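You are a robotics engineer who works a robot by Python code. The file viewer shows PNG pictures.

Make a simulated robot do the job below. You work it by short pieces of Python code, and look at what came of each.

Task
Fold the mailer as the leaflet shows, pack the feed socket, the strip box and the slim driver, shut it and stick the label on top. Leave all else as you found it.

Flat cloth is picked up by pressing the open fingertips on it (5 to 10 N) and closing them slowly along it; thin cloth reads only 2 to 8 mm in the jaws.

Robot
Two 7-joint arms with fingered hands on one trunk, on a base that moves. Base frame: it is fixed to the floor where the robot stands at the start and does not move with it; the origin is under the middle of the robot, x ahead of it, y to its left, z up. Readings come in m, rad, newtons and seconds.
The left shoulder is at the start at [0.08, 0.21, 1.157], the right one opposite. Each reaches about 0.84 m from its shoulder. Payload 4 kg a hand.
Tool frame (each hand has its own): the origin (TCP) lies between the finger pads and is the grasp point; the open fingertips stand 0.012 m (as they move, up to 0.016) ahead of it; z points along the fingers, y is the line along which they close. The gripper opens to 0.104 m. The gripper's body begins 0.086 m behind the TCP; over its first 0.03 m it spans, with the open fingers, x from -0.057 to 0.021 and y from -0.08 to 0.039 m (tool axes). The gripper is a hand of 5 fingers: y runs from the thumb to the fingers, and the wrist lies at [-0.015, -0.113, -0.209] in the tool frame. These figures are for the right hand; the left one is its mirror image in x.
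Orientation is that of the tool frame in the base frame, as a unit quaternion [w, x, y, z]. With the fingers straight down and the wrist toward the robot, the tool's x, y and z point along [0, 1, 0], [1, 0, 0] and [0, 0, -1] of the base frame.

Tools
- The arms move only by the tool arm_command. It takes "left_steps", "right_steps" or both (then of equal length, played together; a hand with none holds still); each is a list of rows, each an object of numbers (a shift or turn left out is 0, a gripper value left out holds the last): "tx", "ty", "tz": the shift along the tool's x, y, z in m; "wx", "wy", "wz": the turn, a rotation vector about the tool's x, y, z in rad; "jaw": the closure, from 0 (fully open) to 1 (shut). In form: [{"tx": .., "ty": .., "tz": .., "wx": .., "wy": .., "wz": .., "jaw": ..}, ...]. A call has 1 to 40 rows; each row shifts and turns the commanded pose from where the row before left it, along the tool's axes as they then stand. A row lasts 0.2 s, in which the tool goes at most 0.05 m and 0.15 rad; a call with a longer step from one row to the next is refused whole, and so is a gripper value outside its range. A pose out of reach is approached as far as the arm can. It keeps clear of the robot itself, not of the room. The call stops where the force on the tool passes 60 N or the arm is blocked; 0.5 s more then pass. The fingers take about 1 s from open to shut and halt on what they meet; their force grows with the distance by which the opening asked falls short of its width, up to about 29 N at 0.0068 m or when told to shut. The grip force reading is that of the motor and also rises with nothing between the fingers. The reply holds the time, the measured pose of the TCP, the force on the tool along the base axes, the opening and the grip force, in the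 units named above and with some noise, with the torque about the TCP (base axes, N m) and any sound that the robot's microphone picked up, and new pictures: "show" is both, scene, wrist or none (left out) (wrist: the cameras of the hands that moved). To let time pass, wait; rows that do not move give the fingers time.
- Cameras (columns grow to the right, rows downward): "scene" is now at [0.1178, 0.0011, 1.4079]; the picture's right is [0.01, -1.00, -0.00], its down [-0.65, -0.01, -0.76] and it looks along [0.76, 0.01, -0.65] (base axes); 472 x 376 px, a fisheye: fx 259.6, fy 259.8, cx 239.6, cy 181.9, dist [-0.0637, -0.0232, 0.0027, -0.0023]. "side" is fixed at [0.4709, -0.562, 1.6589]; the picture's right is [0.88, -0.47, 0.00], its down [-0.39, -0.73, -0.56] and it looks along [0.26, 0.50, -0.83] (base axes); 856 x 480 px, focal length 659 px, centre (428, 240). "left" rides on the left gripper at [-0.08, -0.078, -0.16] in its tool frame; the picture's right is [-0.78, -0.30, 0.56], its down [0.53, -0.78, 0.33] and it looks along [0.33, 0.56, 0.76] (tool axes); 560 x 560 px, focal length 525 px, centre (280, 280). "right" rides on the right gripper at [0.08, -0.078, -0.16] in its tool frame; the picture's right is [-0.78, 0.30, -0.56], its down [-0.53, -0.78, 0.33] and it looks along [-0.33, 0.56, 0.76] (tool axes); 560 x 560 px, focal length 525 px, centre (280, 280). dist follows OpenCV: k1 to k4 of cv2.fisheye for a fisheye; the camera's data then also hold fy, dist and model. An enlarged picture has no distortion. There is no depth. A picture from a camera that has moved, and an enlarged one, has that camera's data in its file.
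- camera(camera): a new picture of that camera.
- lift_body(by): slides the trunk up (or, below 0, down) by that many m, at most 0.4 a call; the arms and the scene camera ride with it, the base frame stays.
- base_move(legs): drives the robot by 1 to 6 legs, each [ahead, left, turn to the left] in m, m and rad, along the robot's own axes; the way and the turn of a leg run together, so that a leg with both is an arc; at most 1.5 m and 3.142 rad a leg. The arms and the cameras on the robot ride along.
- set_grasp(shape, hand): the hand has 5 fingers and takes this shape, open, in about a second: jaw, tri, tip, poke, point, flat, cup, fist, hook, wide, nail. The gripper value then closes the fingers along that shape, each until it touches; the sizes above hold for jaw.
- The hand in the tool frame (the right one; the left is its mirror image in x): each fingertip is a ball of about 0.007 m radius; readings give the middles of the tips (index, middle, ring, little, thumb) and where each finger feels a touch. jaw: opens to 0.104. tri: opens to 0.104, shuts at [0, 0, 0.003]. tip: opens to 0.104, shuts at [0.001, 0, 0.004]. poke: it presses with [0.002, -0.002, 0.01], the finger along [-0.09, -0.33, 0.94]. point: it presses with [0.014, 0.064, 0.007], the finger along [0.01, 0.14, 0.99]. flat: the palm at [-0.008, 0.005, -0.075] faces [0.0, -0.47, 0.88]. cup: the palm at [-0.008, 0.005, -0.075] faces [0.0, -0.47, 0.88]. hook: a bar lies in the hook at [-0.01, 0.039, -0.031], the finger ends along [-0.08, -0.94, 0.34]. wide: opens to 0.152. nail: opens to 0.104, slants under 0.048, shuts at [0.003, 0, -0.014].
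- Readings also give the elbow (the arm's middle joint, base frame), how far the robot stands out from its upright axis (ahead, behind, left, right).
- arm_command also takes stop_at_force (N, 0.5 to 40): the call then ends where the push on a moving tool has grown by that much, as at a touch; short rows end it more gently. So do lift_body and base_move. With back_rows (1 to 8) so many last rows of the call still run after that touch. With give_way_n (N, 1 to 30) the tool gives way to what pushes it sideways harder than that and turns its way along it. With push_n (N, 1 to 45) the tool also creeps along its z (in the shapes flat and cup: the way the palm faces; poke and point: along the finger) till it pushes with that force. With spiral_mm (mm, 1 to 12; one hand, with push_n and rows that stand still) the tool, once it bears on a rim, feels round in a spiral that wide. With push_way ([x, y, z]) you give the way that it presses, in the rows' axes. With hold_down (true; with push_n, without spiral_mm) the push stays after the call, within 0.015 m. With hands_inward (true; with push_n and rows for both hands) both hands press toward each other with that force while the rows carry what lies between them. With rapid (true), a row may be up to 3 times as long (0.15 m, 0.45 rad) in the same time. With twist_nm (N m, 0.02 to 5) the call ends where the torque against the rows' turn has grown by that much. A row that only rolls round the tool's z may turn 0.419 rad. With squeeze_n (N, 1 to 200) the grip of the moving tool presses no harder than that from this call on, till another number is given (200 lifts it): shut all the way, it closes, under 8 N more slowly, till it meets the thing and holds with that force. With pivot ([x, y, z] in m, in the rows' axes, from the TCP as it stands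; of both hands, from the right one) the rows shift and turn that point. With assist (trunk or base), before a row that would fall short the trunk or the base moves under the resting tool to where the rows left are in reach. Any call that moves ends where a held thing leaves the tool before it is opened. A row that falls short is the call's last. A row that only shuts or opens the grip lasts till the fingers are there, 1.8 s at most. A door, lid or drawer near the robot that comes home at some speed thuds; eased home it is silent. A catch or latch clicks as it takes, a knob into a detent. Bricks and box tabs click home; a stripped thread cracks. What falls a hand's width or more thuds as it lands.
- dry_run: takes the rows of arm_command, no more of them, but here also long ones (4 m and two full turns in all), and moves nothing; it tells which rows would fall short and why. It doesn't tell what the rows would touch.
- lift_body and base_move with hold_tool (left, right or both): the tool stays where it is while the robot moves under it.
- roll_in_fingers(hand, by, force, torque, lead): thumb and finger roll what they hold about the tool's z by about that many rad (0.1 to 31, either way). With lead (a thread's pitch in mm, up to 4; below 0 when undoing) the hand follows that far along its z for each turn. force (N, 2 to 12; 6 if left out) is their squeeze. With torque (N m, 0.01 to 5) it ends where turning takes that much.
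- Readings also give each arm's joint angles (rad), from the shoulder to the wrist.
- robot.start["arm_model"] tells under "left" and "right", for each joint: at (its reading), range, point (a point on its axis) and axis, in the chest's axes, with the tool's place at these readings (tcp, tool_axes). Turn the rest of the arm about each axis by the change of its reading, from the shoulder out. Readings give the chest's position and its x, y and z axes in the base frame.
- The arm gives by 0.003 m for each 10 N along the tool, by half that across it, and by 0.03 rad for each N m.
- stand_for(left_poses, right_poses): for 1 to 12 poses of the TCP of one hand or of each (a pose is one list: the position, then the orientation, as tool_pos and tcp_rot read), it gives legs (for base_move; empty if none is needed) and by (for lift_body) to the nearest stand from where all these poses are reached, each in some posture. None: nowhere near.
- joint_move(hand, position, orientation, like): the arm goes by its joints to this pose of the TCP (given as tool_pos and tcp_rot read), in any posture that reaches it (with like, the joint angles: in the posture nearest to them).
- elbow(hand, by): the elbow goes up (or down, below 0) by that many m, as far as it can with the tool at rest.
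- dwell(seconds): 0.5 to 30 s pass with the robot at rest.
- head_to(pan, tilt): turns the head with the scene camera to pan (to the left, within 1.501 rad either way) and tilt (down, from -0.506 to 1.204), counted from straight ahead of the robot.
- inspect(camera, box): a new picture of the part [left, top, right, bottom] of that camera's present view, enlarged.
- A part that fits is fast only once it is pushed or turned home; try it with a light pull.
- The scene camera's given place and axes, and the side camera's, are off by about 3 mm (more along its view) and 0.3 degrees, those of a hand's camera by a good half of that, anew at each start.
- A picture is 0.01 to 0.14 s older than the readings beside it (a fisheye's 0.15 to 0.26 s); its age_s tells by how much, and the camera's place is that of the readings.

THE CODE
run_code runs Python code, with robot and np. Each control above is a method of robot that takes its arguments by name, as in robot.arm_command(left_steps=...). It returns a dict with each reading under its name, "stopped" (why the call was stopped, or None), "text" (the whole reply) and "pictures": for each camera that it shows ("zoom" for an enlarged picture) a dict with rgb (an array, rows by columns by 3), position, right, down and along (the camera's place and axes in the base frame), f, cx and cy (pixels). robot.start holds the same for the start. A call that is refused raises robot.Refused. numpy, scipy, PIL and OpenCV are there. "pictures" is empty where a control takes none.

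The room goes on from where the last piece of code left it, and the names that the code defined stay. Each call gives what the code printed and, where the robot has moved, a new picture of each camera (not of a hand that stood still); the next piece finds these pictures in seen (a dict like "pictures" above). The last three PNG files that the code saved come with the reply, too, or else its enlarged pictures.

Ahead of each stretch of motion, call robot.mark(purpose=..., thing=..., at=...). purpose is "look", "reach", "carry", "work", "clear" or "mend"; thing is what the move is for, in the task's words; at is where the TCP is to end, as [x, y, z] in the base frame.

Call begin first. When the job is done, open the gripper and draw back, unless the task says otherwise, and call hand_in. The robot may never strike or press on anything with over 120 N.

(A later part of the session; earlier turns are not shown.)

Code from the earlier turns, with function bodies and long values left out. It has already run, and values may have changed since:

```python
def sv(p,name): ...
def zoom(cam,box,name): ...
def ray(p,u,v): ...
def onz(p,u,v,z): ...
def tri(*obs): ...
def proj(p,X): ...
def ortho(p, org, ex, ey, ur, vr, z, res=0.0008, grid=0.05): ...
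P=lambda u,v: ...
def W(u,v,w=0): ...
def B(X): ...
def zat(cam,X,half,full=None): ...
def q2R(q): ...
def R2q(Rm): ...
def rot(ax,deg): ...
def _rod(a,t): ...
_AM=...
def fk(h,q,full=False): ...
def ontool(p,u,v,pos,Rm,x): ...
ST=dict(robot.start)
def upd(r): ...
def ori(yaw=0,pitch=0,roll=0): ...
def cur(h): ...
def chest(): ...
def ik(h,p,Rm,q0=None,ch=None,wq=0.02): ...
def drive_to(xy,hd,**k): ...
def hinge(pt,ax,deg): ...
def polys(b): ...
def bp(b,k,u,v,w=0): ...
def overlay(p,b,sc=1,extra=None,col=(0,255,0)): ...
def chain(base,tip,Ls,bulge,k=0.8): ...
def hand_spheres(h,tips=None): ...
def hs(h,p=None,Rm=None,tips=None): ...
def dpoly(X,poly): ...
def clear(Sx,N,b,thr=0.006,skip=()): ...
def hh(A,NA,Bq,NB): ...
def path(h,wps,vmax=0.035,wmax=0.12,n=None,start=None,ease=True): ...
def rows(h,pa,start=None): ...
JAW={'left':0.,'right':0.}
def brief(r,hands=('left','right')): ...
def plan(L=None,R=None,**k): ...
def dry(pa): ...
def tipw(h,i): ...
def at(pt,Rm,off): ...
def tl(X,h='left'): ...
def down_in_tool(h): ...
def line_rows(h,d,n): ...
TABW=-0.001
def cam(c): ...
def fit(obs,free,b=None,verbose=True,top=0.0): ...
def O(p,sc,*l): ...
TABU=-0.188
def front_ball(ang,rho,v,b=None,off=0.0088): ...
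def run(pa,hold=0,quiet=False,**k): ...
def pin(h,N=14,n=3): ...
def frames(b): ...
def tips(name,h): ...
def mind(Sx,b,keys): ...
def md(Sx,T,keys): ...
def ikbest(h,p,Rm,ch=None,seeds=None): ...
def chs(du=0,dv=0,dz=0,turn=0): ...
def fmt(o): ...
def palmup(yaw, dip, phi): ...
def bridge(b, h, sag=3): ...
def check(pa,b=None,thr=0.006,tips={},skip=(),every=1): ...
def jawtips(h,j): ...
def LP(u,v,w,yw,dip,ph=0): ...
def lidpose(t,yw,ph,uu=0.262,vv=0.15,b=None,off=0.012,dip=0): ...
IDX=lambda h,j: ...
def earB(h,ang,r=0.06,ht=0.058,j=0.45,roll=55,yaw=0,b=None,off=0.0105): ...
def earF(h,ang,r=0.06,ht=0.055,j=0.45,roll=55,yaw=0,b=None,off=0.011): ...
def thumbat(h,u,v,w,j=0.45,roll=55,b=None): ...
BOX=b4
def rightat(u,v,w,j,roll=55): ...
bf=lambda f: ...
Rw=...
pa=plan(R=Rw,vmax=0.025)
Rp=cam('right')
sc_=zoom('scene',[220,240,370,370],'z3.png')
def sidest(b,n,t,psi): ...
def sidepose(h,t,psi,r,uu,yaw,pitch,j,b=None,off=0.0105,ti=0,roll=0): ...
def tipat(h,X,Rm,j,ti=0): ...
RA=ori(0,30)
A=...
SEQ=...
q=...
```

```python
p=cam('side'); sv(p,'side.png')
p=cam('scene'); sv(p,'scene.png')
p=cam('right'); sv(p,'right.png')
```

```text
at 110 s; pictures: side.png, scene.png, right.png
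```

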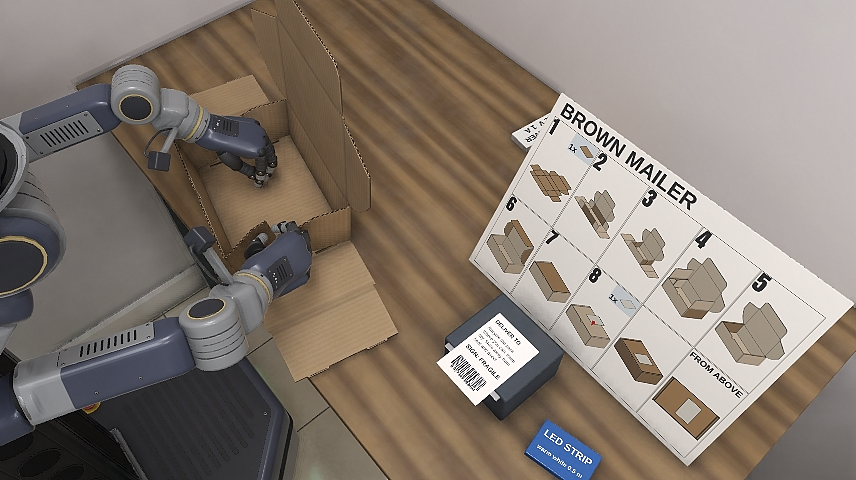

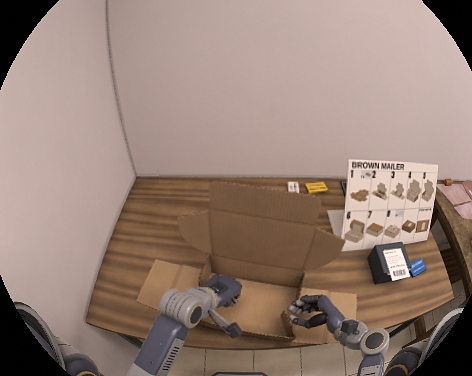

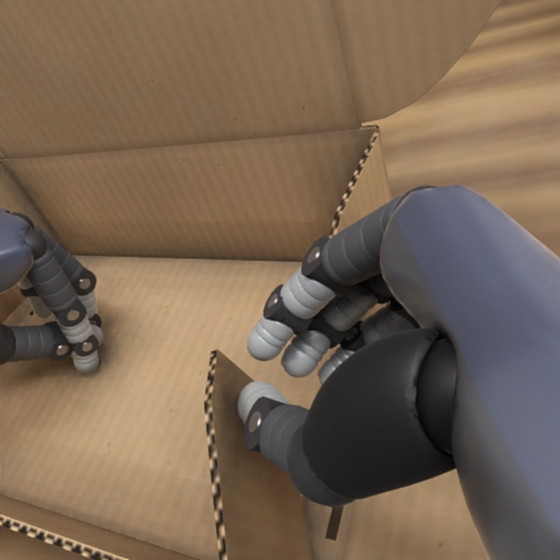

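```python
zoom('side',[460,100,700,330],'z1.png')
zoom('side',[600,220,856,470],'z2.png')
```

```text
at 110 s; pictures: z1.png, z2.png
```

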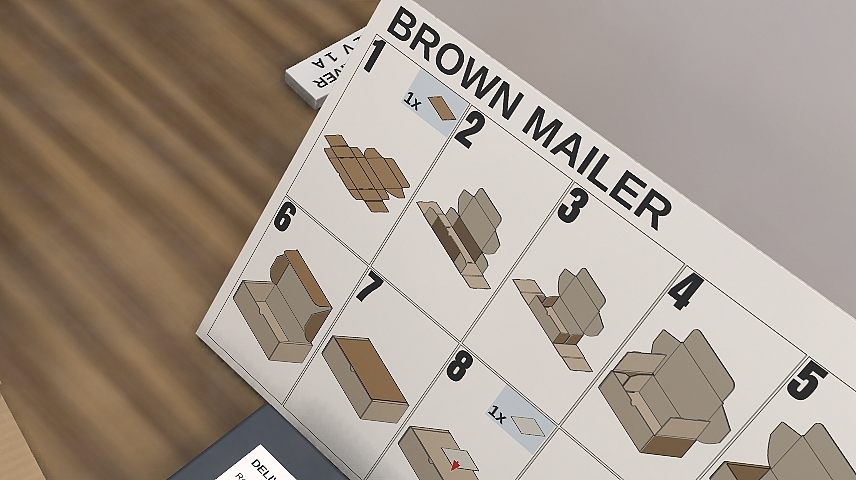

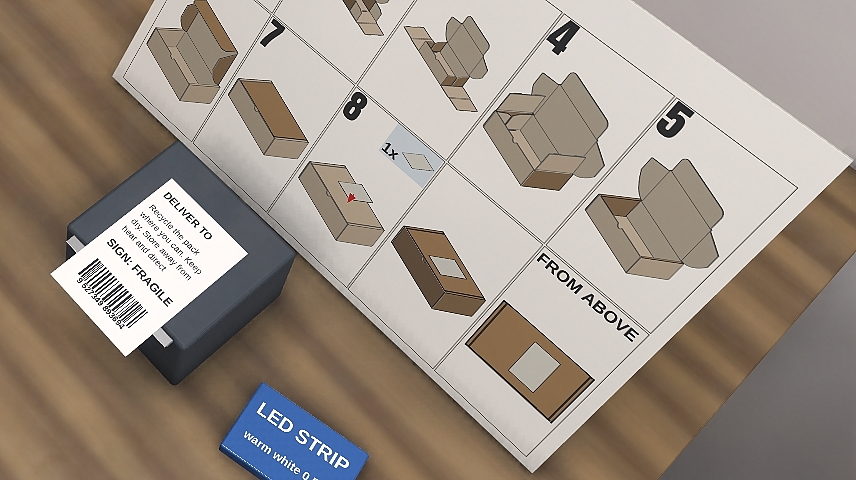

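```python
print(cur('right')[0],cur('left')[0]); print(np.round(ST['right_joint angles'],2)); print(_AM['right']['rg'])
print([B(chest()[0])])
b=dict(BOX,front=77)
e1=earF('right',132,r=0.06,j=0.82,b=b)
print(e1[0])
w1=[e1]
p,Rm=cur('right')
w2=[(e1[0]+np.array([-0.004,-0.05,0.01]),e1[1],0.7),(np.array([-0.20,-0.27,0.07]),ori(-5,20,25),0.3),(A[0][0]+[0,0,0.06],RA,0.05)]+A
pa=plan(R=w1+w2)
print(len(pa['right']))
check(pa,b=dict(b,eFR=76),every=1)
dry(pa)
q=np.array(ST['right_joint angles'])
for w in w1+w2+[sidepose('right',*s) for s in SEQ]:
    o=ik('right',w[0],w[1],q0=q); q=o[0]; print(w[0].round(3),fmt(o))
```

```text
[-0.1111 -0.1259  0.0723] [-0.0488  0.024   0.0115]
[ 0.07 -0.58  0.25  2.05  1.18 -0.95 -0.14]
[[-1.8675  1.8675]
 [-1.1519  2.1642]
 [-2.5656  2.5656]
 [ 0.0349  2.5656]
 [-2.8623  2.8623]
 [-2.0071  2.0071]
 [-3.002   3.002 ]]
[array([-0.4466, -0.0024,  0.4261])]
[-0.1124 -0.1164  0.0689]
15
0 ('r', [-0.113, -0.118, 0.069], ['eFR/th1:-6', 'eBR/ring1:-2']) palm-idx3:111 
1 ('r', [-0.115, -0.157, 0.078], ['eFR/th3:-6', 'eBR/mid2:2']) palm-idx3:146 
2 ('r', [-0.122, -0.185, 0.079], []) palm-idx3:175 
3 ('r', [-0.136, -0.209, 0.078], []) palm-idx3:202 
4 ('r', [-0.154, -0.231, 0.076], []) cam-th3:223 
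5 ('r', [-0.175, -0.25, 0.074], []) cam-cam:242 
6 ('r', [-0.195, -0.266, 0.071], []) cam-cam:248 
7 ('r', [-0.214, -0.28, 0.066], []) cam-cam:257 
8 ('r', [-0.236, -0.293, 0.054], []) cam-cam:271 
9 ('r', [-0.257, -0.304, 0.037], []) cam-cam:286 
10 ('r', [-0.268, -0.31, 0.016], []) cam-cam:297 
11 ('r', [-0.268, -0.31, -0.018], []) cam-cam:303 
12 ('r', [-0.268, -0.31, -0.05], []) cam-cam:312 
13 ('r', [-0.248, -0.31, -0.039], ['r2R/idx2:-8', 'table/mid3:2']) cam-cam:295 
14 ('r', [-0.247, -0.31, -0.017], ['r2R/idx3:-0', 'table/mid3:6']) cam-cam:289 
dry: every row is in reach
right fingertips at the last pose, as now bent (base frame): [[0.44, -0.16, 0.767], [0.446, -0.176, 0.768], [0.45, -0.192, 0.771], [0.449, -0.207, 0.783], [0.422, -0.17, 0.759]]
[-0.112 -0.116  0.069] [ 0.07 -0.59  0.2   2.05  1.16 -0.91 -0.14] e=0.000/0.00 el=[-0.55 -0.19  0.19]
[-0.116 -0.166  0.079] [ 0.08 -0.54  0.42  2.03  1.26 -1.11 -0.19] e=0.000/0.00 el=[-0.54 -0.19  0.18]
[-0.2  -0.27  0.07] [ 0.38 -0.86  0.57  2.15  1.5  -1.02 -0.96] e=0.000/0.00 el=[-0.59 -0.11  0.24]
[-0.268 -0.31   0.01 ] [ 0.66 -0.86  0.62  1.85  1.79 -1.19 -1.89] e=0.000/0.00 el=[-0.55 -0.06  0.24]
[-0.268 -0.31  -0.05 ] [ 0.65 -0.76  0.58  1.63  1.79 -1.18 -2.04] e=0.000/0.00 el=[-0.54 -0.07  0.22]
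[-0.248 -0.31  -0.048] [ 0.66 -0.74  0.53  1.66  1.76 -1.13 -2.01] e=0.000/0.00 el=[-0.53 -0.07  0.22]
[-0.247 -0.31  -0.017] [ 0.66 -0.8   0.54  1.78  1.75 -1.13 -1.93] e=0.000/0.00 el=[-0.54 -0.07  0.23]
[-0.242 -0.305  0.024] [ 0.64 -0.85  0.57  1.93  1.73 -1.15 -1.82] e=0.000/0.00 el=[-0.55 -0.06  0.24]
[-0.234 -0.295  0.067] [ 0.48 -0.83  0.7   2.04  1.71 -1.28 -1.67] e=0.000/0.00 el=[-0.57 -0.09  0.24]
[-0.203 -0.284  0.105] [-0.04 -0.64  1.04  2.01  1.71 -1.55 -1.49] e=0.000/0.00 el=[-0.56 -0.2   0.19]
[-0.159 -0.26   0.133] [-0.85 -0.67  1.43  1.92  1.81 -1.59 -1.37] e=0.000/0.00 el=[-0.51 -0.34  0.19]
[-0.124 -0.221  0.149] [-1.29 -0.74  1.58  1.87  1.84 -1.54 -1.29] e=0.000/0.00 el=[-0.45 -0.4   0.2 ]
[-0.109 -0.182  0.153] [-1.45 -0.75  1.6   1.94  1.74 -1.45 -1.15] e=0.000/0.00 el=[-0.41 -0.41  0.21]
[-0.102 -0.149  0.142] [-1.62 -0.77  1.58  2.01  1.55 -1.36 -0.95] e=0.000/0.00 el=[-0.38 -0.42  0.21]
[-0.098 -0.13   0.121] [-1.75 -0.78  1.54  2.01  1.4  -1.32 -0.83] e=0.000/0.00 el=[-0.35 -0.42  0.21]
[-0.096 -0.122  0.1  ] [-1.83 -0.78  1.5   2.    1.28 -1.31 -0.76] e=0.000/0.00 el=[-0.34 -0.42  0.21]
[-0.096 -0.122  0.077] [-1.84 -0.72  1.48  1.96  1.18 -1.33 -0.76] e=0.000/0.00 el=[-0.34 -0.41  0.2 ]
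[-0.098 -0.129  0.061] [-1.78 -0.7   1.42  1.94  1.17 -1.31 -0.82] e=0.000/0.00 el=[-0.35 -0.41  0.2 ]
[-0.1   -0.138  0.054] [-1.73 -0.71  1.4   1.93  1.19 -1.3  -0.86] e=0.000/0.00 el=[-0.36 -0.41  0.2 ]
[-0.102 -0.147  0.049] [-1.69 -0.71  1.38  1.92  1.2  -1.29 -0.9 ] e=0.000/0.00 el=[-0.36 -0.41  0.2 ]
at 110 s; pictures: scene, side
```

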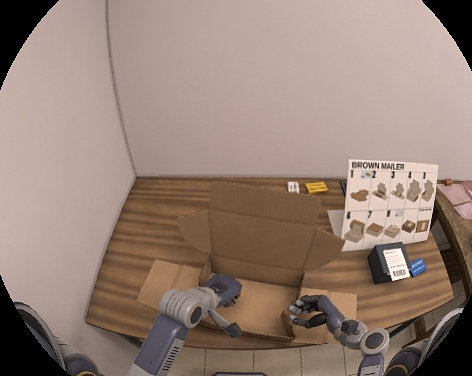

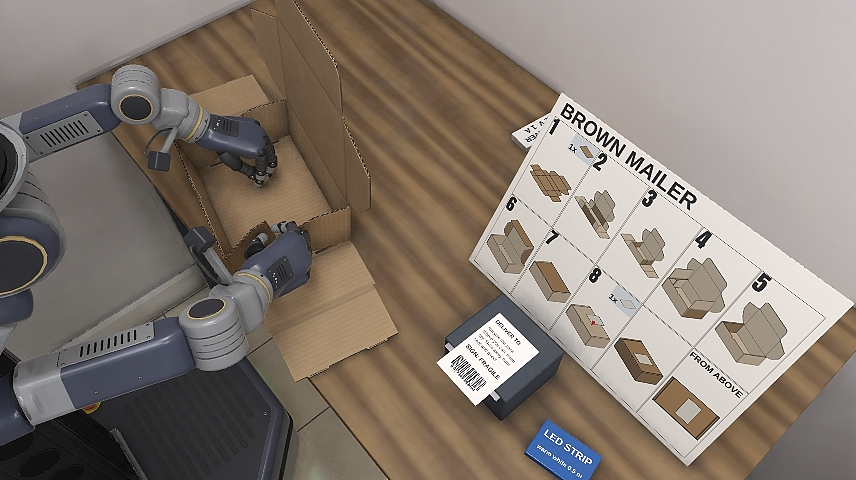

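```python
wl=w1+w2+[sidepose('right',*s) for s in SEQ]
r=robot.dry_run(right_steps=rows('right',wl)); print(r['text'])
z=zoom('side',[250,300,420,440],'z1.png')
im=overlay(z,dict(BOX),1,extra=[(TABU,v,TABW) for v in np.arange(-0.25,-0.42,-0.02)]+[(-0.1975,-0.304,0.002,0.007)])
sv(im,'z1.png'); print(TABU,TABW)
```

```text
right hand would fall short: row 4 (row 4: the arm would meet the robot's body; short by 0.034 m and 0.175 rad; another posture of the arm reaches the last pose; with assist the robot looks for a place from which the rows are in reach)
right fingertips at the last pose, as now bent (base frame): [[0.53, 0.035, 0.827], [0.547, 0.038, 0.827], [0.564, 0.04, 0.829], [0.578, 0.042, 0.842], [0.536, 0.014, 0.83]]
-0.188 -0.001
at 110 s; pictures: scene, side, z1.png
```

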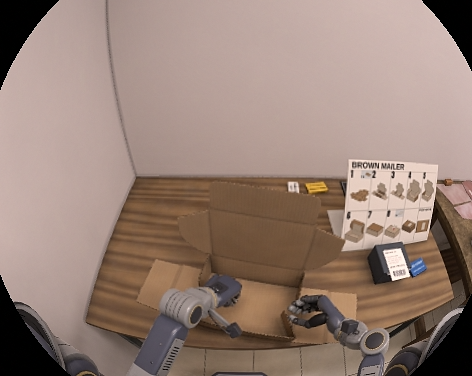

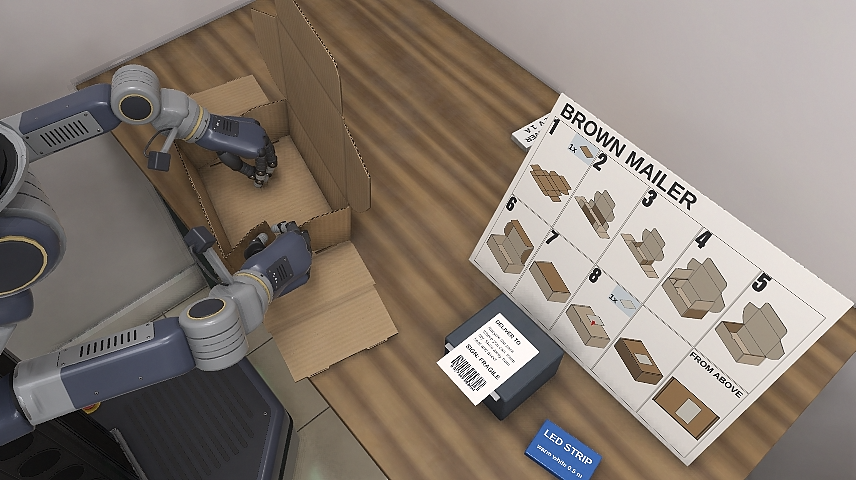

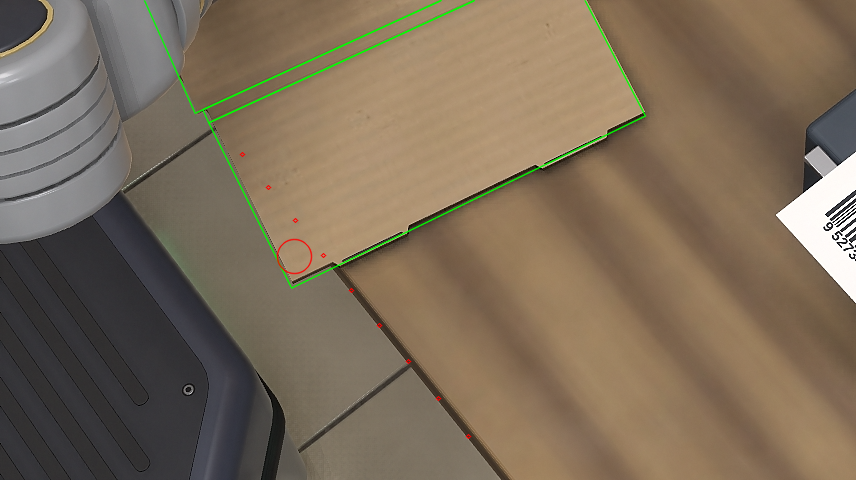

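```python
for du,dv,dz in [(-0.10,0,0),(-0.15,0,0),(-0.15,0.0,0.04),(-0.19,0,0)]:
    ch=chs(du,dv,dz); print('---',du,dv,dz)
    q=np.array(ST['right_joint angles'])
    for k,w in enumerate(w2+[sidepose('right',*s) for s in SEQ]):
        o=ik('right',w[0],w[1],q0=q,ch=ch); q=o[0]
        if k in (0,2,3,5,8,10,12,14,16,18): print(w[0].round(3),fmt(o))
    p,Rm=cur('left'); print('L',fmt(ik('left',p,Rm,ch=ch)))
print(np.round(ST['left_joint angles'],2), cur('left')[1].round(2))
```

```text
--- -0.1 0 0
[-0.116 -0.166  0.079] [ 0.09 -0.17  0.34  1.84  1.04 -1.16 -0.03] e=0.000/0.00 el=[-0.54 -0.2   0.13]
[-0.268 -0.31   0.01 ] [ 0.54 -0.73  0.39  1.92  1.59 -0.87 -1.68] e=0.000/0.00 el=[-0.65 -0.09  0.21]
[-0.268 -0.31  -0.05 ] [ 0.58 -0.64  0.35  1.69  1.67 -0.88 -1.88] e=0.000/0.00 el=[-0.63 -0.1   0.2 ]
[-0.247 -0.31  -0.017] [ 0.55 -0.65  0.33  1.81  1.57 -0.83 -1.71] e=0.000/0.00 el=[-0.63 -0.1   0.2 ]
[-0.203 -0.284  0.105] [ 0.38 -0.11  0.63  1.93  1.27 -1.75 -1.35] e=0.000/0.00 el=[-0.51 -0.18  0.13]
[-0.124 -0.221  0.149] [ 0.71  0.43 -0.19  1.57  1.3  -1.97 -1.28] e=0.000/0.00 el=[-0.39 -0.29  0.15]
[-0.102 -0.149  0.142] [ 0.52  0.47 -0.34  1.65  1.11 -1.84 -1.11] e=0.000/0.00 el=[-0.37 -0.28  0.15]
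[-0.096 -0.122  0.1  ] [ 0.43  0.46 -0.45  1.62  0.9  -1.76 -1.06] e=0.000/0.00 el=[-0.37 -0.27  0.15]
[-0.098 -0.129  0.061] [ 0.45  0.41 -0.48  1.57  0.82 -1.7  -1.13] e=0.000/0.00 el=[-0.38 -0.27  0.14]
[-0.102 -0.147  0.049] [ 0.49  0.39 -0.47  1.56  0.82 -1.71 -1.2 ] e=0.000/0.00 el=[-0.39 -0.27  0.14]
L [-0.1   0.2  -0.23  1.57  0.25 -1.04 -0.3 ] e=0.000/0.00 el=[-0.43  0.21  0.13]
--- -0.15 0 0
[-0.116 -0.166  0.079] [ 0.11  0.    0.28  1.7   0.97 -1.15  0.01] e=0.000/0.00 el=[-0.54 -0.2   0.13]
[-0.268 -0.31   0.01 ] [ 0.42 -0.63  0.33  1.9   1.45 -0.71 -1.51] e=0.000/0.00 el=[-0.69 -0.13  0.19]
[-0.268 -0.31  -0.05 ] [ 0.47 -0.56  0.29  1.67  1.6  -0.72 -1.77] e=0.000/0.00 el=[-0.67 -0.13  0.18]
[-0.247 -0.31  -0.017] [ 0.44 -0.54  0.27  1.79  1.45 -0.68 -1.56] e=0.000/0.00 el=[-0.67 -0.13  0.18]
[-0.203 -0.284  0.105] [ 0.42  0.01  0.48  1.84  1.18 -1.68 -1.31] e=0.000/0.00 el=[-0.53 -0.2   0.13]
[-0.124 -0.221  0.149] [ 0.46  0.55  0.07  1.38  1.16 -1.98 -1.35] e=0.000/0.00 el=[-0.39 -0.27  0.16]
[-0.102 -0.149  0.142] [ 0.28  0.59 -0.07  1.44  0.98 -1.85 -1.2 ] e=0.000/0.00 el=[-0.38 -0.26  0.17]
[-0.096 -0.122  0.1  ] [ 0.2   0.58 -0.18  1.41  0.8  -1.76 -1.16] e=0.000/0.00 el=[-0.37 -0.25  0.16]
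[-0.098 -0.129  0.061] [ 0.21  0.54 -0.2   1.36  0.74 -1.7  -1.22] e=0.000/0.00 el=[-0.39 -0.24  0.16]
[-0.102 -0.147  0.049] [ 0.25  0.52 -0.2   1.35  0.74 -1.7  -1.27] e=0.000/0.00 el=[-0.39 -0.25  0.16]
L [-0.1   0.36 -0.22  1.38  0.3  -1.01 -0.34] e=0.000/0.00 el=[-0.43  0.2   0.14]
--- -0.15 0.0 0.04
[-0.116 -0.166  0.079] [ 0.1  -0.02  0.29  1.59  1.03 -1.08 -0.12] e=0.000/0.00 el=[-0.54 -0.2   0.17]
[-0.268 -0.31   0.01 ] [ 0.47 -0.58  0.3   1.75  1.55 -0.72 -1.68] e=0.000/0.00 el=[-0.68 -0.13  0.23]
[-0.268 -0.31  -0.05 ] [ 0.52 -0.49  0.27  1.51  1.68 -0.75 -1.93] e=0.000/0.00 el=[-0.65 -0.13  0.21]
[-0.247 -0.31  -0.017] [ 0.49 -0.49  0.24  1.63  1.56 -0.69 -1.75] e=0.000/0.00 el=[-0.66 -0.13  0.21]
[-0.203 -0.284  0.105] [ 0.43 -0.03  0.46  1.74  1.18 -1.6  -1.43] e=0.000/0.00 el=[-0.54 -0.19  0.17]
[-0.124 -0.221  0.149] [ 0.35  0.51  0.22  1.31  1.04 -1.97 -1.49] e=0.000/0.00 el=[-0.4  -0.25  0.2 ]
[-0.102 -0.149  0.142] [ 0.17  0.53  0.09  1.39  0.88 -1.83 -1.33] e=0.000/0.00 el=[-0.39 -0.23  0.2 ]
[-0.096 -0.122  0.1  ] [ 0.09  0.52 -0.01  1.35  0.7  -1.71 -1.28] e=0.000/0.00 el=[-0.39 -0.22  0.2 ]
[-0.098 -0.129  0.061] [ 0.09  0.49 -0.03  1.28  0.65 -1.64 -1.34] e=0.000/0.00 el=[-0.4  -0.22  0.19]
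[-0.102 -0.147  0.049] [ 0.13  0.47 -0.02  1.26  0.65 -1.64 -1.39] e=0.000/0.00 el=[-0.4  -0.23  0.19]
L [-0.09  0.34 -0.22  1.28  0.32 -0.89 -0.38] e=0.000/0.00 el=[-0.44  0.2   0.18]
--- -0.19 0 0
[-0.116 -0.166  0.079] [ 0.12  0.13  0.25  1.58  0.93 -1.14  0.02] e=0.000/0.00 el=[-0.54 -0.21  0.13]
[-0.268 -0.31   0.01 ] [ 0.29 -0.53  0.32  1.87  1.32 -0.61 -1.34] e=0.000/0.00 el=[-0.72 -0.16  0.18]
[-0.268 -0.31  -0.05 ] [ 0.35 -0.47  0.28  1.64  1.54 -0.6  -1.66] e=0.000/0.00 el=[-0.7  -0.15  0.17]
[-0.247 -0.31  -0.017] [ 0.33 -0.44  0.27  1.75  1.34 -0.59 -1.42] e=0.000/0.00 el=[-0.7  -0.16  0.16]
[-0.203 -0.284  0.105] [ 0.41  0.11  0.41  1.75  1.12 -1.61 -1.28] e=0.000/0.00 el=[-0.54 -0.21  0.13]
[-0.124 -0.221  0.149] [ 0.35  0.67  0.18  1.21  1.06 -1.95 -1.41] e=0.000/0.00 el=[-0.4  -0.27  0.18]
[-0.102 -0.149  0.142] [ 0.18  0.7   0.05  1.26  0.9  -1.83 -1.28] e=0.000/0.00 el=[-0.38 -0.24  0.18]
[-0.096 -0.122  0.1  ] [ 0.11  0.69 -0.06  1.22  0.74 -1.73 -1.23] e=0.000/0.00 el=[-0.38 -0.23  0.18]
[-0.098 -0.129  0.061] [ 0.11  0.66 -0.08  1.16  0.69 -1.67 -1.28] e=0.000/0.00 el=[-0.39 -0.23  0.18]
[-0.102 -0.147  0.049] [ 0.15  0.64 -0.07  1.15  0.69 -1.67 -1.34] e=0.000/0.00 el=[-0.4  -0.24  0.17]
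L [-0.1   0.49 -0.2   1.21  0.34 -0.97 -0.37] e=0.000/0.00 el=[-0.44  0.2   0.15]
[-0.12 -0.12 -0.27  1.88  0.13 -1.03 -0.25] [[ 0.56  0.82  0.09]
 [ 0.83 -0.56 -0.05]
 [ 0.01  0.11 -0.99]]
at 110 s; pictures: none, as the robot has not moved
```

```python
b=dict(BOX,front=77)
e1=earF('right',130,r=0.06,j=0.82,b=b)
pa=plan(R=[e1],vmax=0.006)
robot.mark(purpose='work',thing='front right ear of the mailer',at=W(*e1[0]).tolist())
run(pa,hold=1)
pend=A[0][0]+[0.15,0,0.10]
w2=[(e1[0]+np.array([-0.008,-0.05,0.01]),e1[1],0.75),(np.array([-0.125,-0.235,0.075]),ori(-6,14,30),0.4),(pend,RA,0.05)]
pa=plan(R=w2)
robot.mark(purpose='reach',thing='right side flap of the mailer',at=W(*A[0][0]).tolist())
run(pa)
r=upd(robot.base_move(legs=[[-0.15,0,0]],hold_tool='left')); brief(r)
```

```text
t=111.0 stopped: None
  right [-0.1108 -0.1187  0.0687] F [ 0.7 -1.1  1.1] w 0.0183 g 0.7 q [ 0.07 -0.59  0.21  2.05  1.16 -0.92 -0.14]
   | left_still pressing with: 20
   | right_touch: [-, -, -, -, [0.004, -0.0161, 0.012]]
   | right joints allow a turn about the tool's z of: [1.571, -1.745]
t=113.9 stopped: None
  right [-0.1192 -0.3088  0.0516] F [0.6 0.2 0.6] w 0.0961 g 0.1 q [ 0.12 -0.74  0.46  2.05  1.44 -0.55 -1.28]
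   | left_still pressing with: 20
   | right joints allow a turn about the tool's z of: [0.175, -4.189]
t=117.7 stopped: None
  left [-0.049   0.0242  0.0115] F [ 1.9 -2.1 19.4] w 0.0001 g 28.8 q [-0.09  0.36 -0.22  1.39  0.3  -1.02 -0.33]
  right [-0.2705 -0.3096  0.0515] F [-0.1 -0.2  0.8] w 0.0969 g 0.0 q [ 0.11 -0.74  0.46  2.05  1.44 -0.55 -1.28]
   | left_still pressing with: 20
   | left_touch: [[-0.0043, 0.0015, 0.0006], -, -, -, -]
at 118 s; pictures: scene, right, side
```

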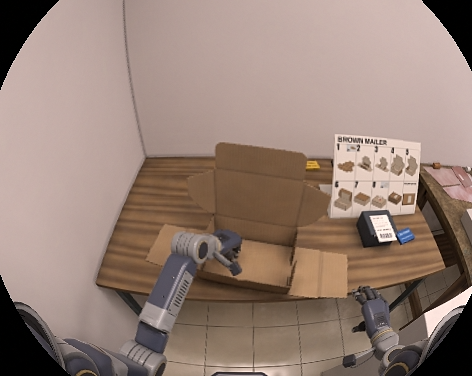

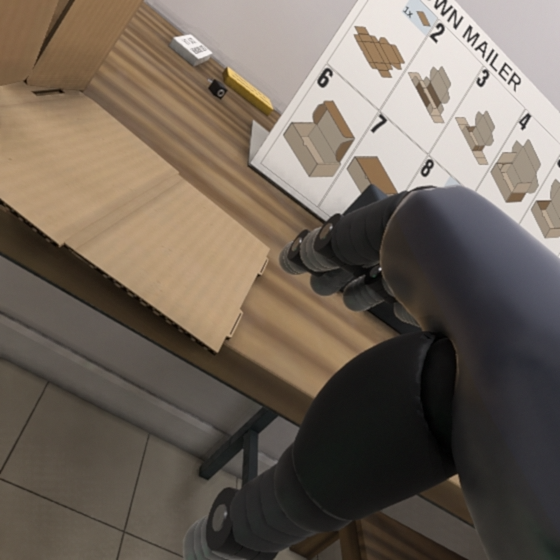

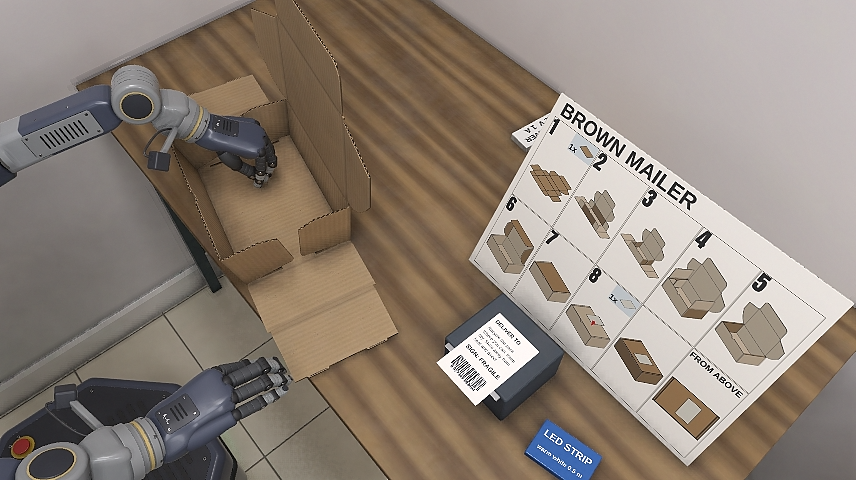

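```python
pr=seen['right']
sv(overlay(pr,BOX,2,extra=[(TABU,v,TABW) for v in np.arange(-0.15,-0.42,-0.02)]),'r.png')
zs=zoom('side',[130,60,450,340],'z1.png'); print(zs['rgb'].shape)
sv(overlay(zs,BOX,2),'z1.png')
```

```text
(480, 856, 3)
at 118 s; pictures: r.png, z1.png
```

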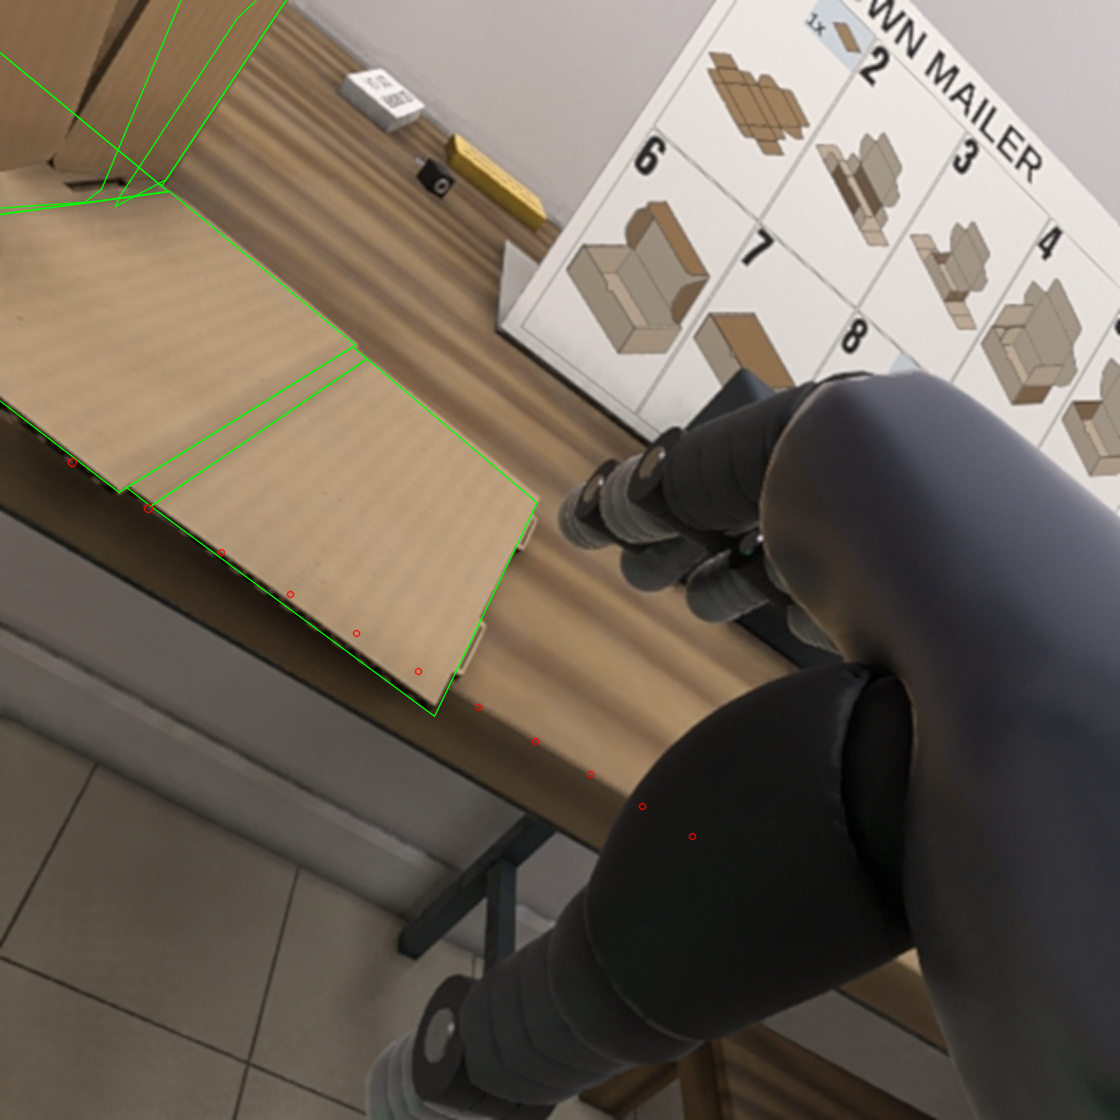

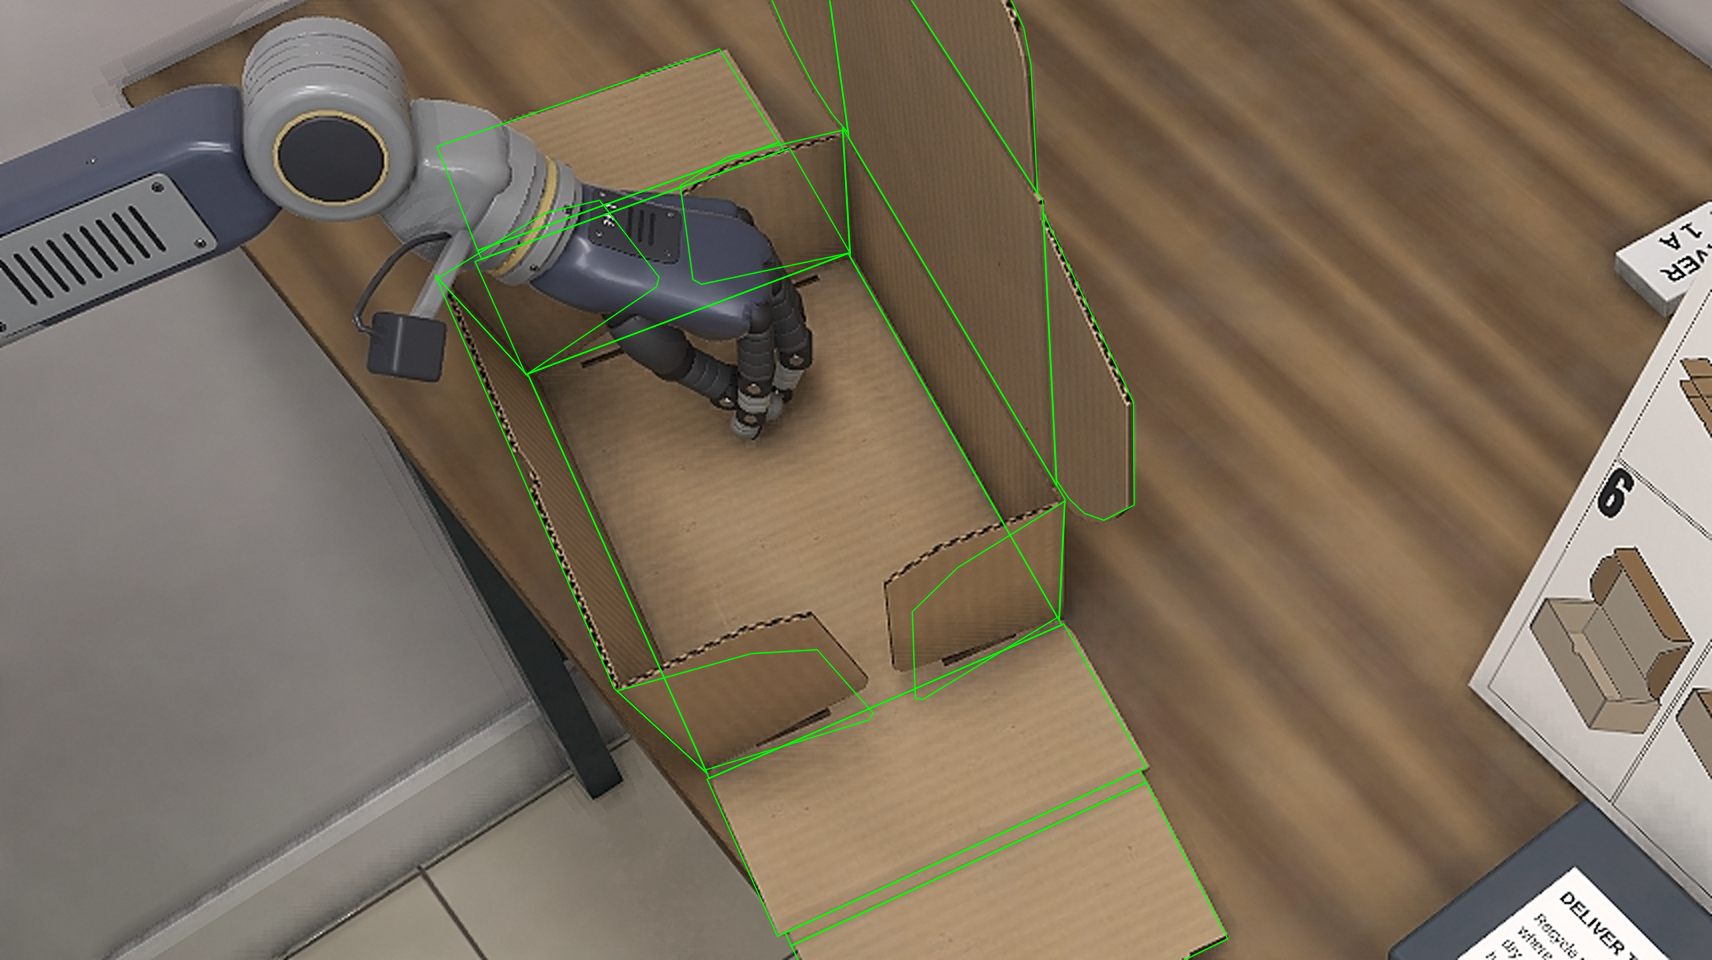

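```python
obs=O(zs,2,(811,615,'eFR',(-0.157,-0.213)),(866,683,'eFR',(-0.094,-0.213)),(887,582,'eBR',(0.157,-0.213)),(894,664,'eBR',(0.094,-0.213)),(619,686,'front',(-0.1745,-0.131)),(685,190,'eBL',(0.157,0.213)),(695,277,'eBL',(0.094,0.213)),(1060,503,'back',(0.1735,-0.131)))
BOX=fit(obs,['front','back','eFR','eBR','eBL'],BOX,top=-0.0015)
for t in SEQ:
    w=sidepose('right',*t); bb=sidest(BOX,'R',t[0],t[1])
    Sx,N=hs('right',w[0],w[1],jawtips('right',w[2]))
    print(t,w[0].round(3),clear(Sx,N,bb,0.008),hh(*hs('left'),Sx,N))
```

```text
{'front': 78.6404, 'back': 82.5651, 'eFR': 87.8239, 'eBR': 91.7119, 'eBL': 87.5693} res mm [ 1.4 -0.   0.2 -0.6 -0.1 -0.8 -0.7  1.2 -1.2  0.5 -2.9 -1.  -0.9  2.5  2.8 -2. ]
(20, 0, 0.072, -0.071, 14, 30, 0.05) [-0.242 -0.305  0.024] ['r2R/idx2:-5'] cam-cam:280
(35, 3, 0.072, -0.069, 25, 30, 0.05) [-0.234 -0.295  0.067] ['r2R/idx2:-8'] cam-idx1:262
(50, 6, 0.072, -0.058, 50, 30, 0.1) [-0.203 -0.284  0.105] ['r2R/idx2:-5'] cam-idx2:232
(65, 8, 0.072, -0.04, 75, 28, 0.15) [-0.159 -0.26   0.133] ['r2R/idx2:-0'] cam-idx2:199
(80, 10, 0.072, -0.025, 88, 26, 0.2) [-0.124 -0.221  0.149] ['r2R/idx2:3'] cam-idx2:165
(90, 20, 0.072, -0.02, 90, 22, 0.2) [-0.109 -0.182  0.153] ['r2R/mid3:3'] cam-idx2:132
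(90, 50, 0.072, -0.02, 90, 14, 0.2) [-0.102 -0.149  0.142] ['r2R/mid3:3'] cam-idx2:105
(90, 75, 0.072, -0.02, 90, 8, 0.2) [-0.098 -0.13   0.121] ['r2R/mid3:3'] palm-ring3:78
(90, 95, 0.072, -0.02, 90, 3, 0.22) [-0.096 -0.122  0.1  ] ['r2R/mid3:3'] palm-ring2:63
(90, 115, 0.07, -0.02, 90, 0, 0.3) [-0.096 -0.122  0.077] ['eFR/th3:7', 'sR/th3:7', 'r2R/mid3:3'] palm-ring2:61
(90, 135, 0.06, -0.02, 90, 0, 0.5) [-0.098 -0.129  0.061] ['eFR/th3:3', 'sR/th3:3', 'r2R/mid3:3'] palm-ring1:71
(90, 155, 0.05, -0.02, 90, 0, 0.68) [-0.1   -0.138  0.054] ['eFR/th3:3', 'sR/th3:3', 'r2R/mid3:3'] palm-ring1:85
(90, 178, 0.045, -0.02, 90, 0, 0.86) [-0.102 -0.147  0.049] ['eFR/th3:3', 'eBR/ring3:8', 'sR/th3:3', 'r2R/mid3:3'] palm-ring1:100
at 118 s; pictures: none, as the robot has not moved
```

```python
def cat(h,segs,start=None):
    """segs: list of (wps,vmax[,wmax]); joined paths"""
    out=[]; st=start or cur(h); j0=JAW[h]
    for s in segs:
        p=path(h,s[0],vmax=s[1],wmax=s[2] if len(s)>2 else 0.12,start=st,ease=s[3] if len(s)>3 else False); out+=p; st=(p[-1][0],p[-1][1]); JAW[h]=p[-1][2]
    JAW[h]=j0; return out
SEQ=[(20,2,0.070,-0.070,14,30,0.05),(35,6,0.066,-0.067,25,30,0.05),(50,9,0.064,-0.056,50,28,0.1),(65,11,0.064,-0.04,72,24,0.15),(80,13,0.066,-0.025,86,20,0.2),(90,22,0.07,-0.02,90,16,0.2),(90,50,0.072,-0.02,90,12,0.2),(90,75,0.072,-0.02,90,8,0.2),(90,95,0.072,-0.02,90,3,0.22),(90,115,0.07,-0.02,90,0,0.3),(90,135,0.06,-0.02,90,0,0.5),(90,155,0.05,-0.02,90,0,0.68),(90,178,0.045,-0.02,90,0,0.86)]
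pa={'right':cat('right',[([A[0]],0.03,0.12,True),([A[1]],0.008),([A[2]],0.011),([sidepose('right',*s) for s in SEQ[:2]],0.018,0.08)])}
print(len(pa['right'])); dry(pa)
robot.mark(purpose='work',thing='right side flap of the mailer',at=W(*pa['right'][-1][0]).tolist())
r=run(pa)
```

```text
16
dry: every row is in reach
right fingertips at the last pose, as now bent (base frame): [[0.485, -0.117, 0.871], [0.492, -0.133, 0.872], [0.499, -0.148, 0.875], [0.495, -0.165, 0.889], [0.399, -0.165, 0.817]]
t=121.3 stopped: None
  right [-0.231  -0.2902  0.0651] F [-0.7  0.3  0. ] w 0.0976 g 0.0 q [-0.04 -0.55  0.62  2.    1.34 -0.82 -1.2 ]
   | left_still pressing with: 20
   | left_touch: [[-0.0061, 0.0018, 0.0008], -, -, -, -]
   | right_touch: [[0.0114, 0.0561, -0.0193], -, -, -, -]
   | right joints allow a turn about the tool's z of: [0.524, -3.491]
at 121 s; pictures: scene, right, side
```

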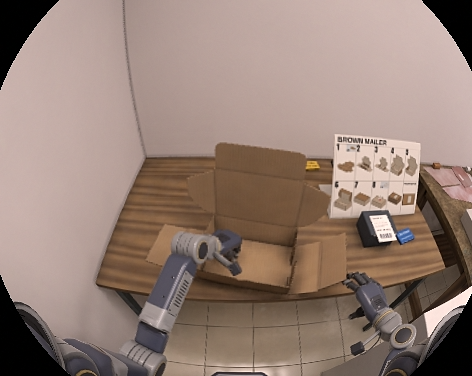

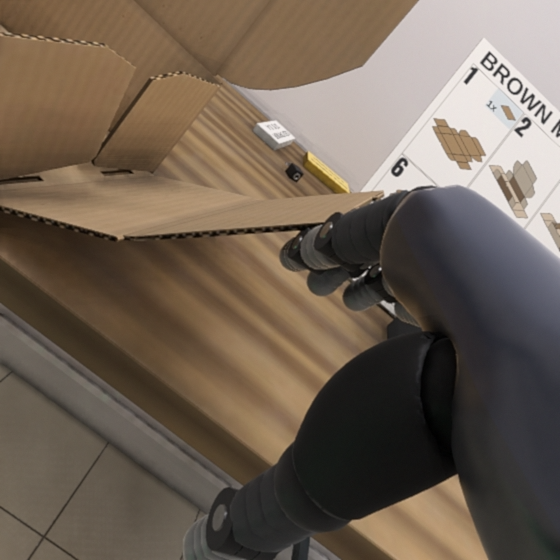

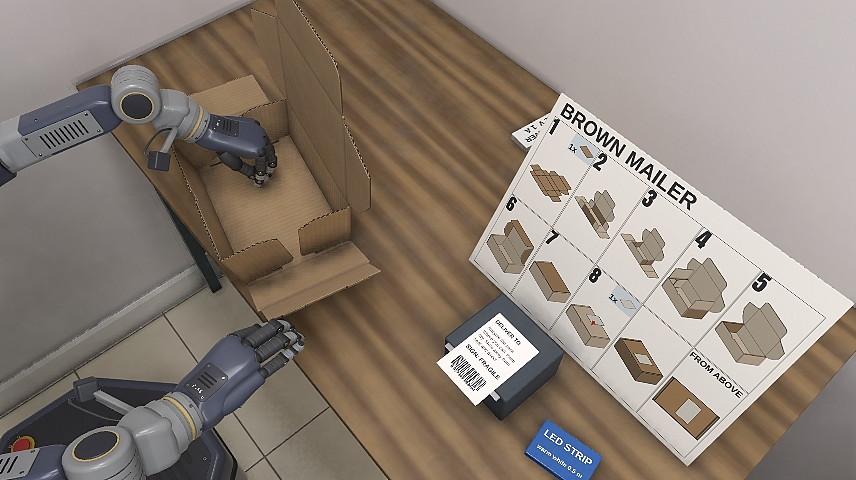

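```python
pr=seen['right']; zs=zoom('side',[220,210,420,360],'z1.png')
obs=O(pr,1,(113,238,'sR',(-0.0875,-0.222)),(383,192,'r2R',(-0.081,-0.315)))+O(seen['side'],1,(381,271,'r2R',(0.081,-0.315)))
bb=fit(obs,['sR','r1R','r2R'],dict(BOX,sR=30,r1R=8,r2R=8),top=-0.0015)
sv(overlay(zs,bb,1,extra=[(*tipw('right',0),0.007)]),'z1.png'); sv(overlay(pr,bb,2),'r.png')
T=frames(bb)['r2R']; print((tipw('right',0)-T[:3,3])@T[:3,:3])
```

```text
{'sR': 35.0627, 'r1R': 12.3822, 'r2R': 1.0038} res mm [  2.7  -3.9 -17.3   6.2  -1.9  -4.8]
[-0.0673 -0.2929 -0.021 ]
at 121 s; pictures: z1.png, r.png
```

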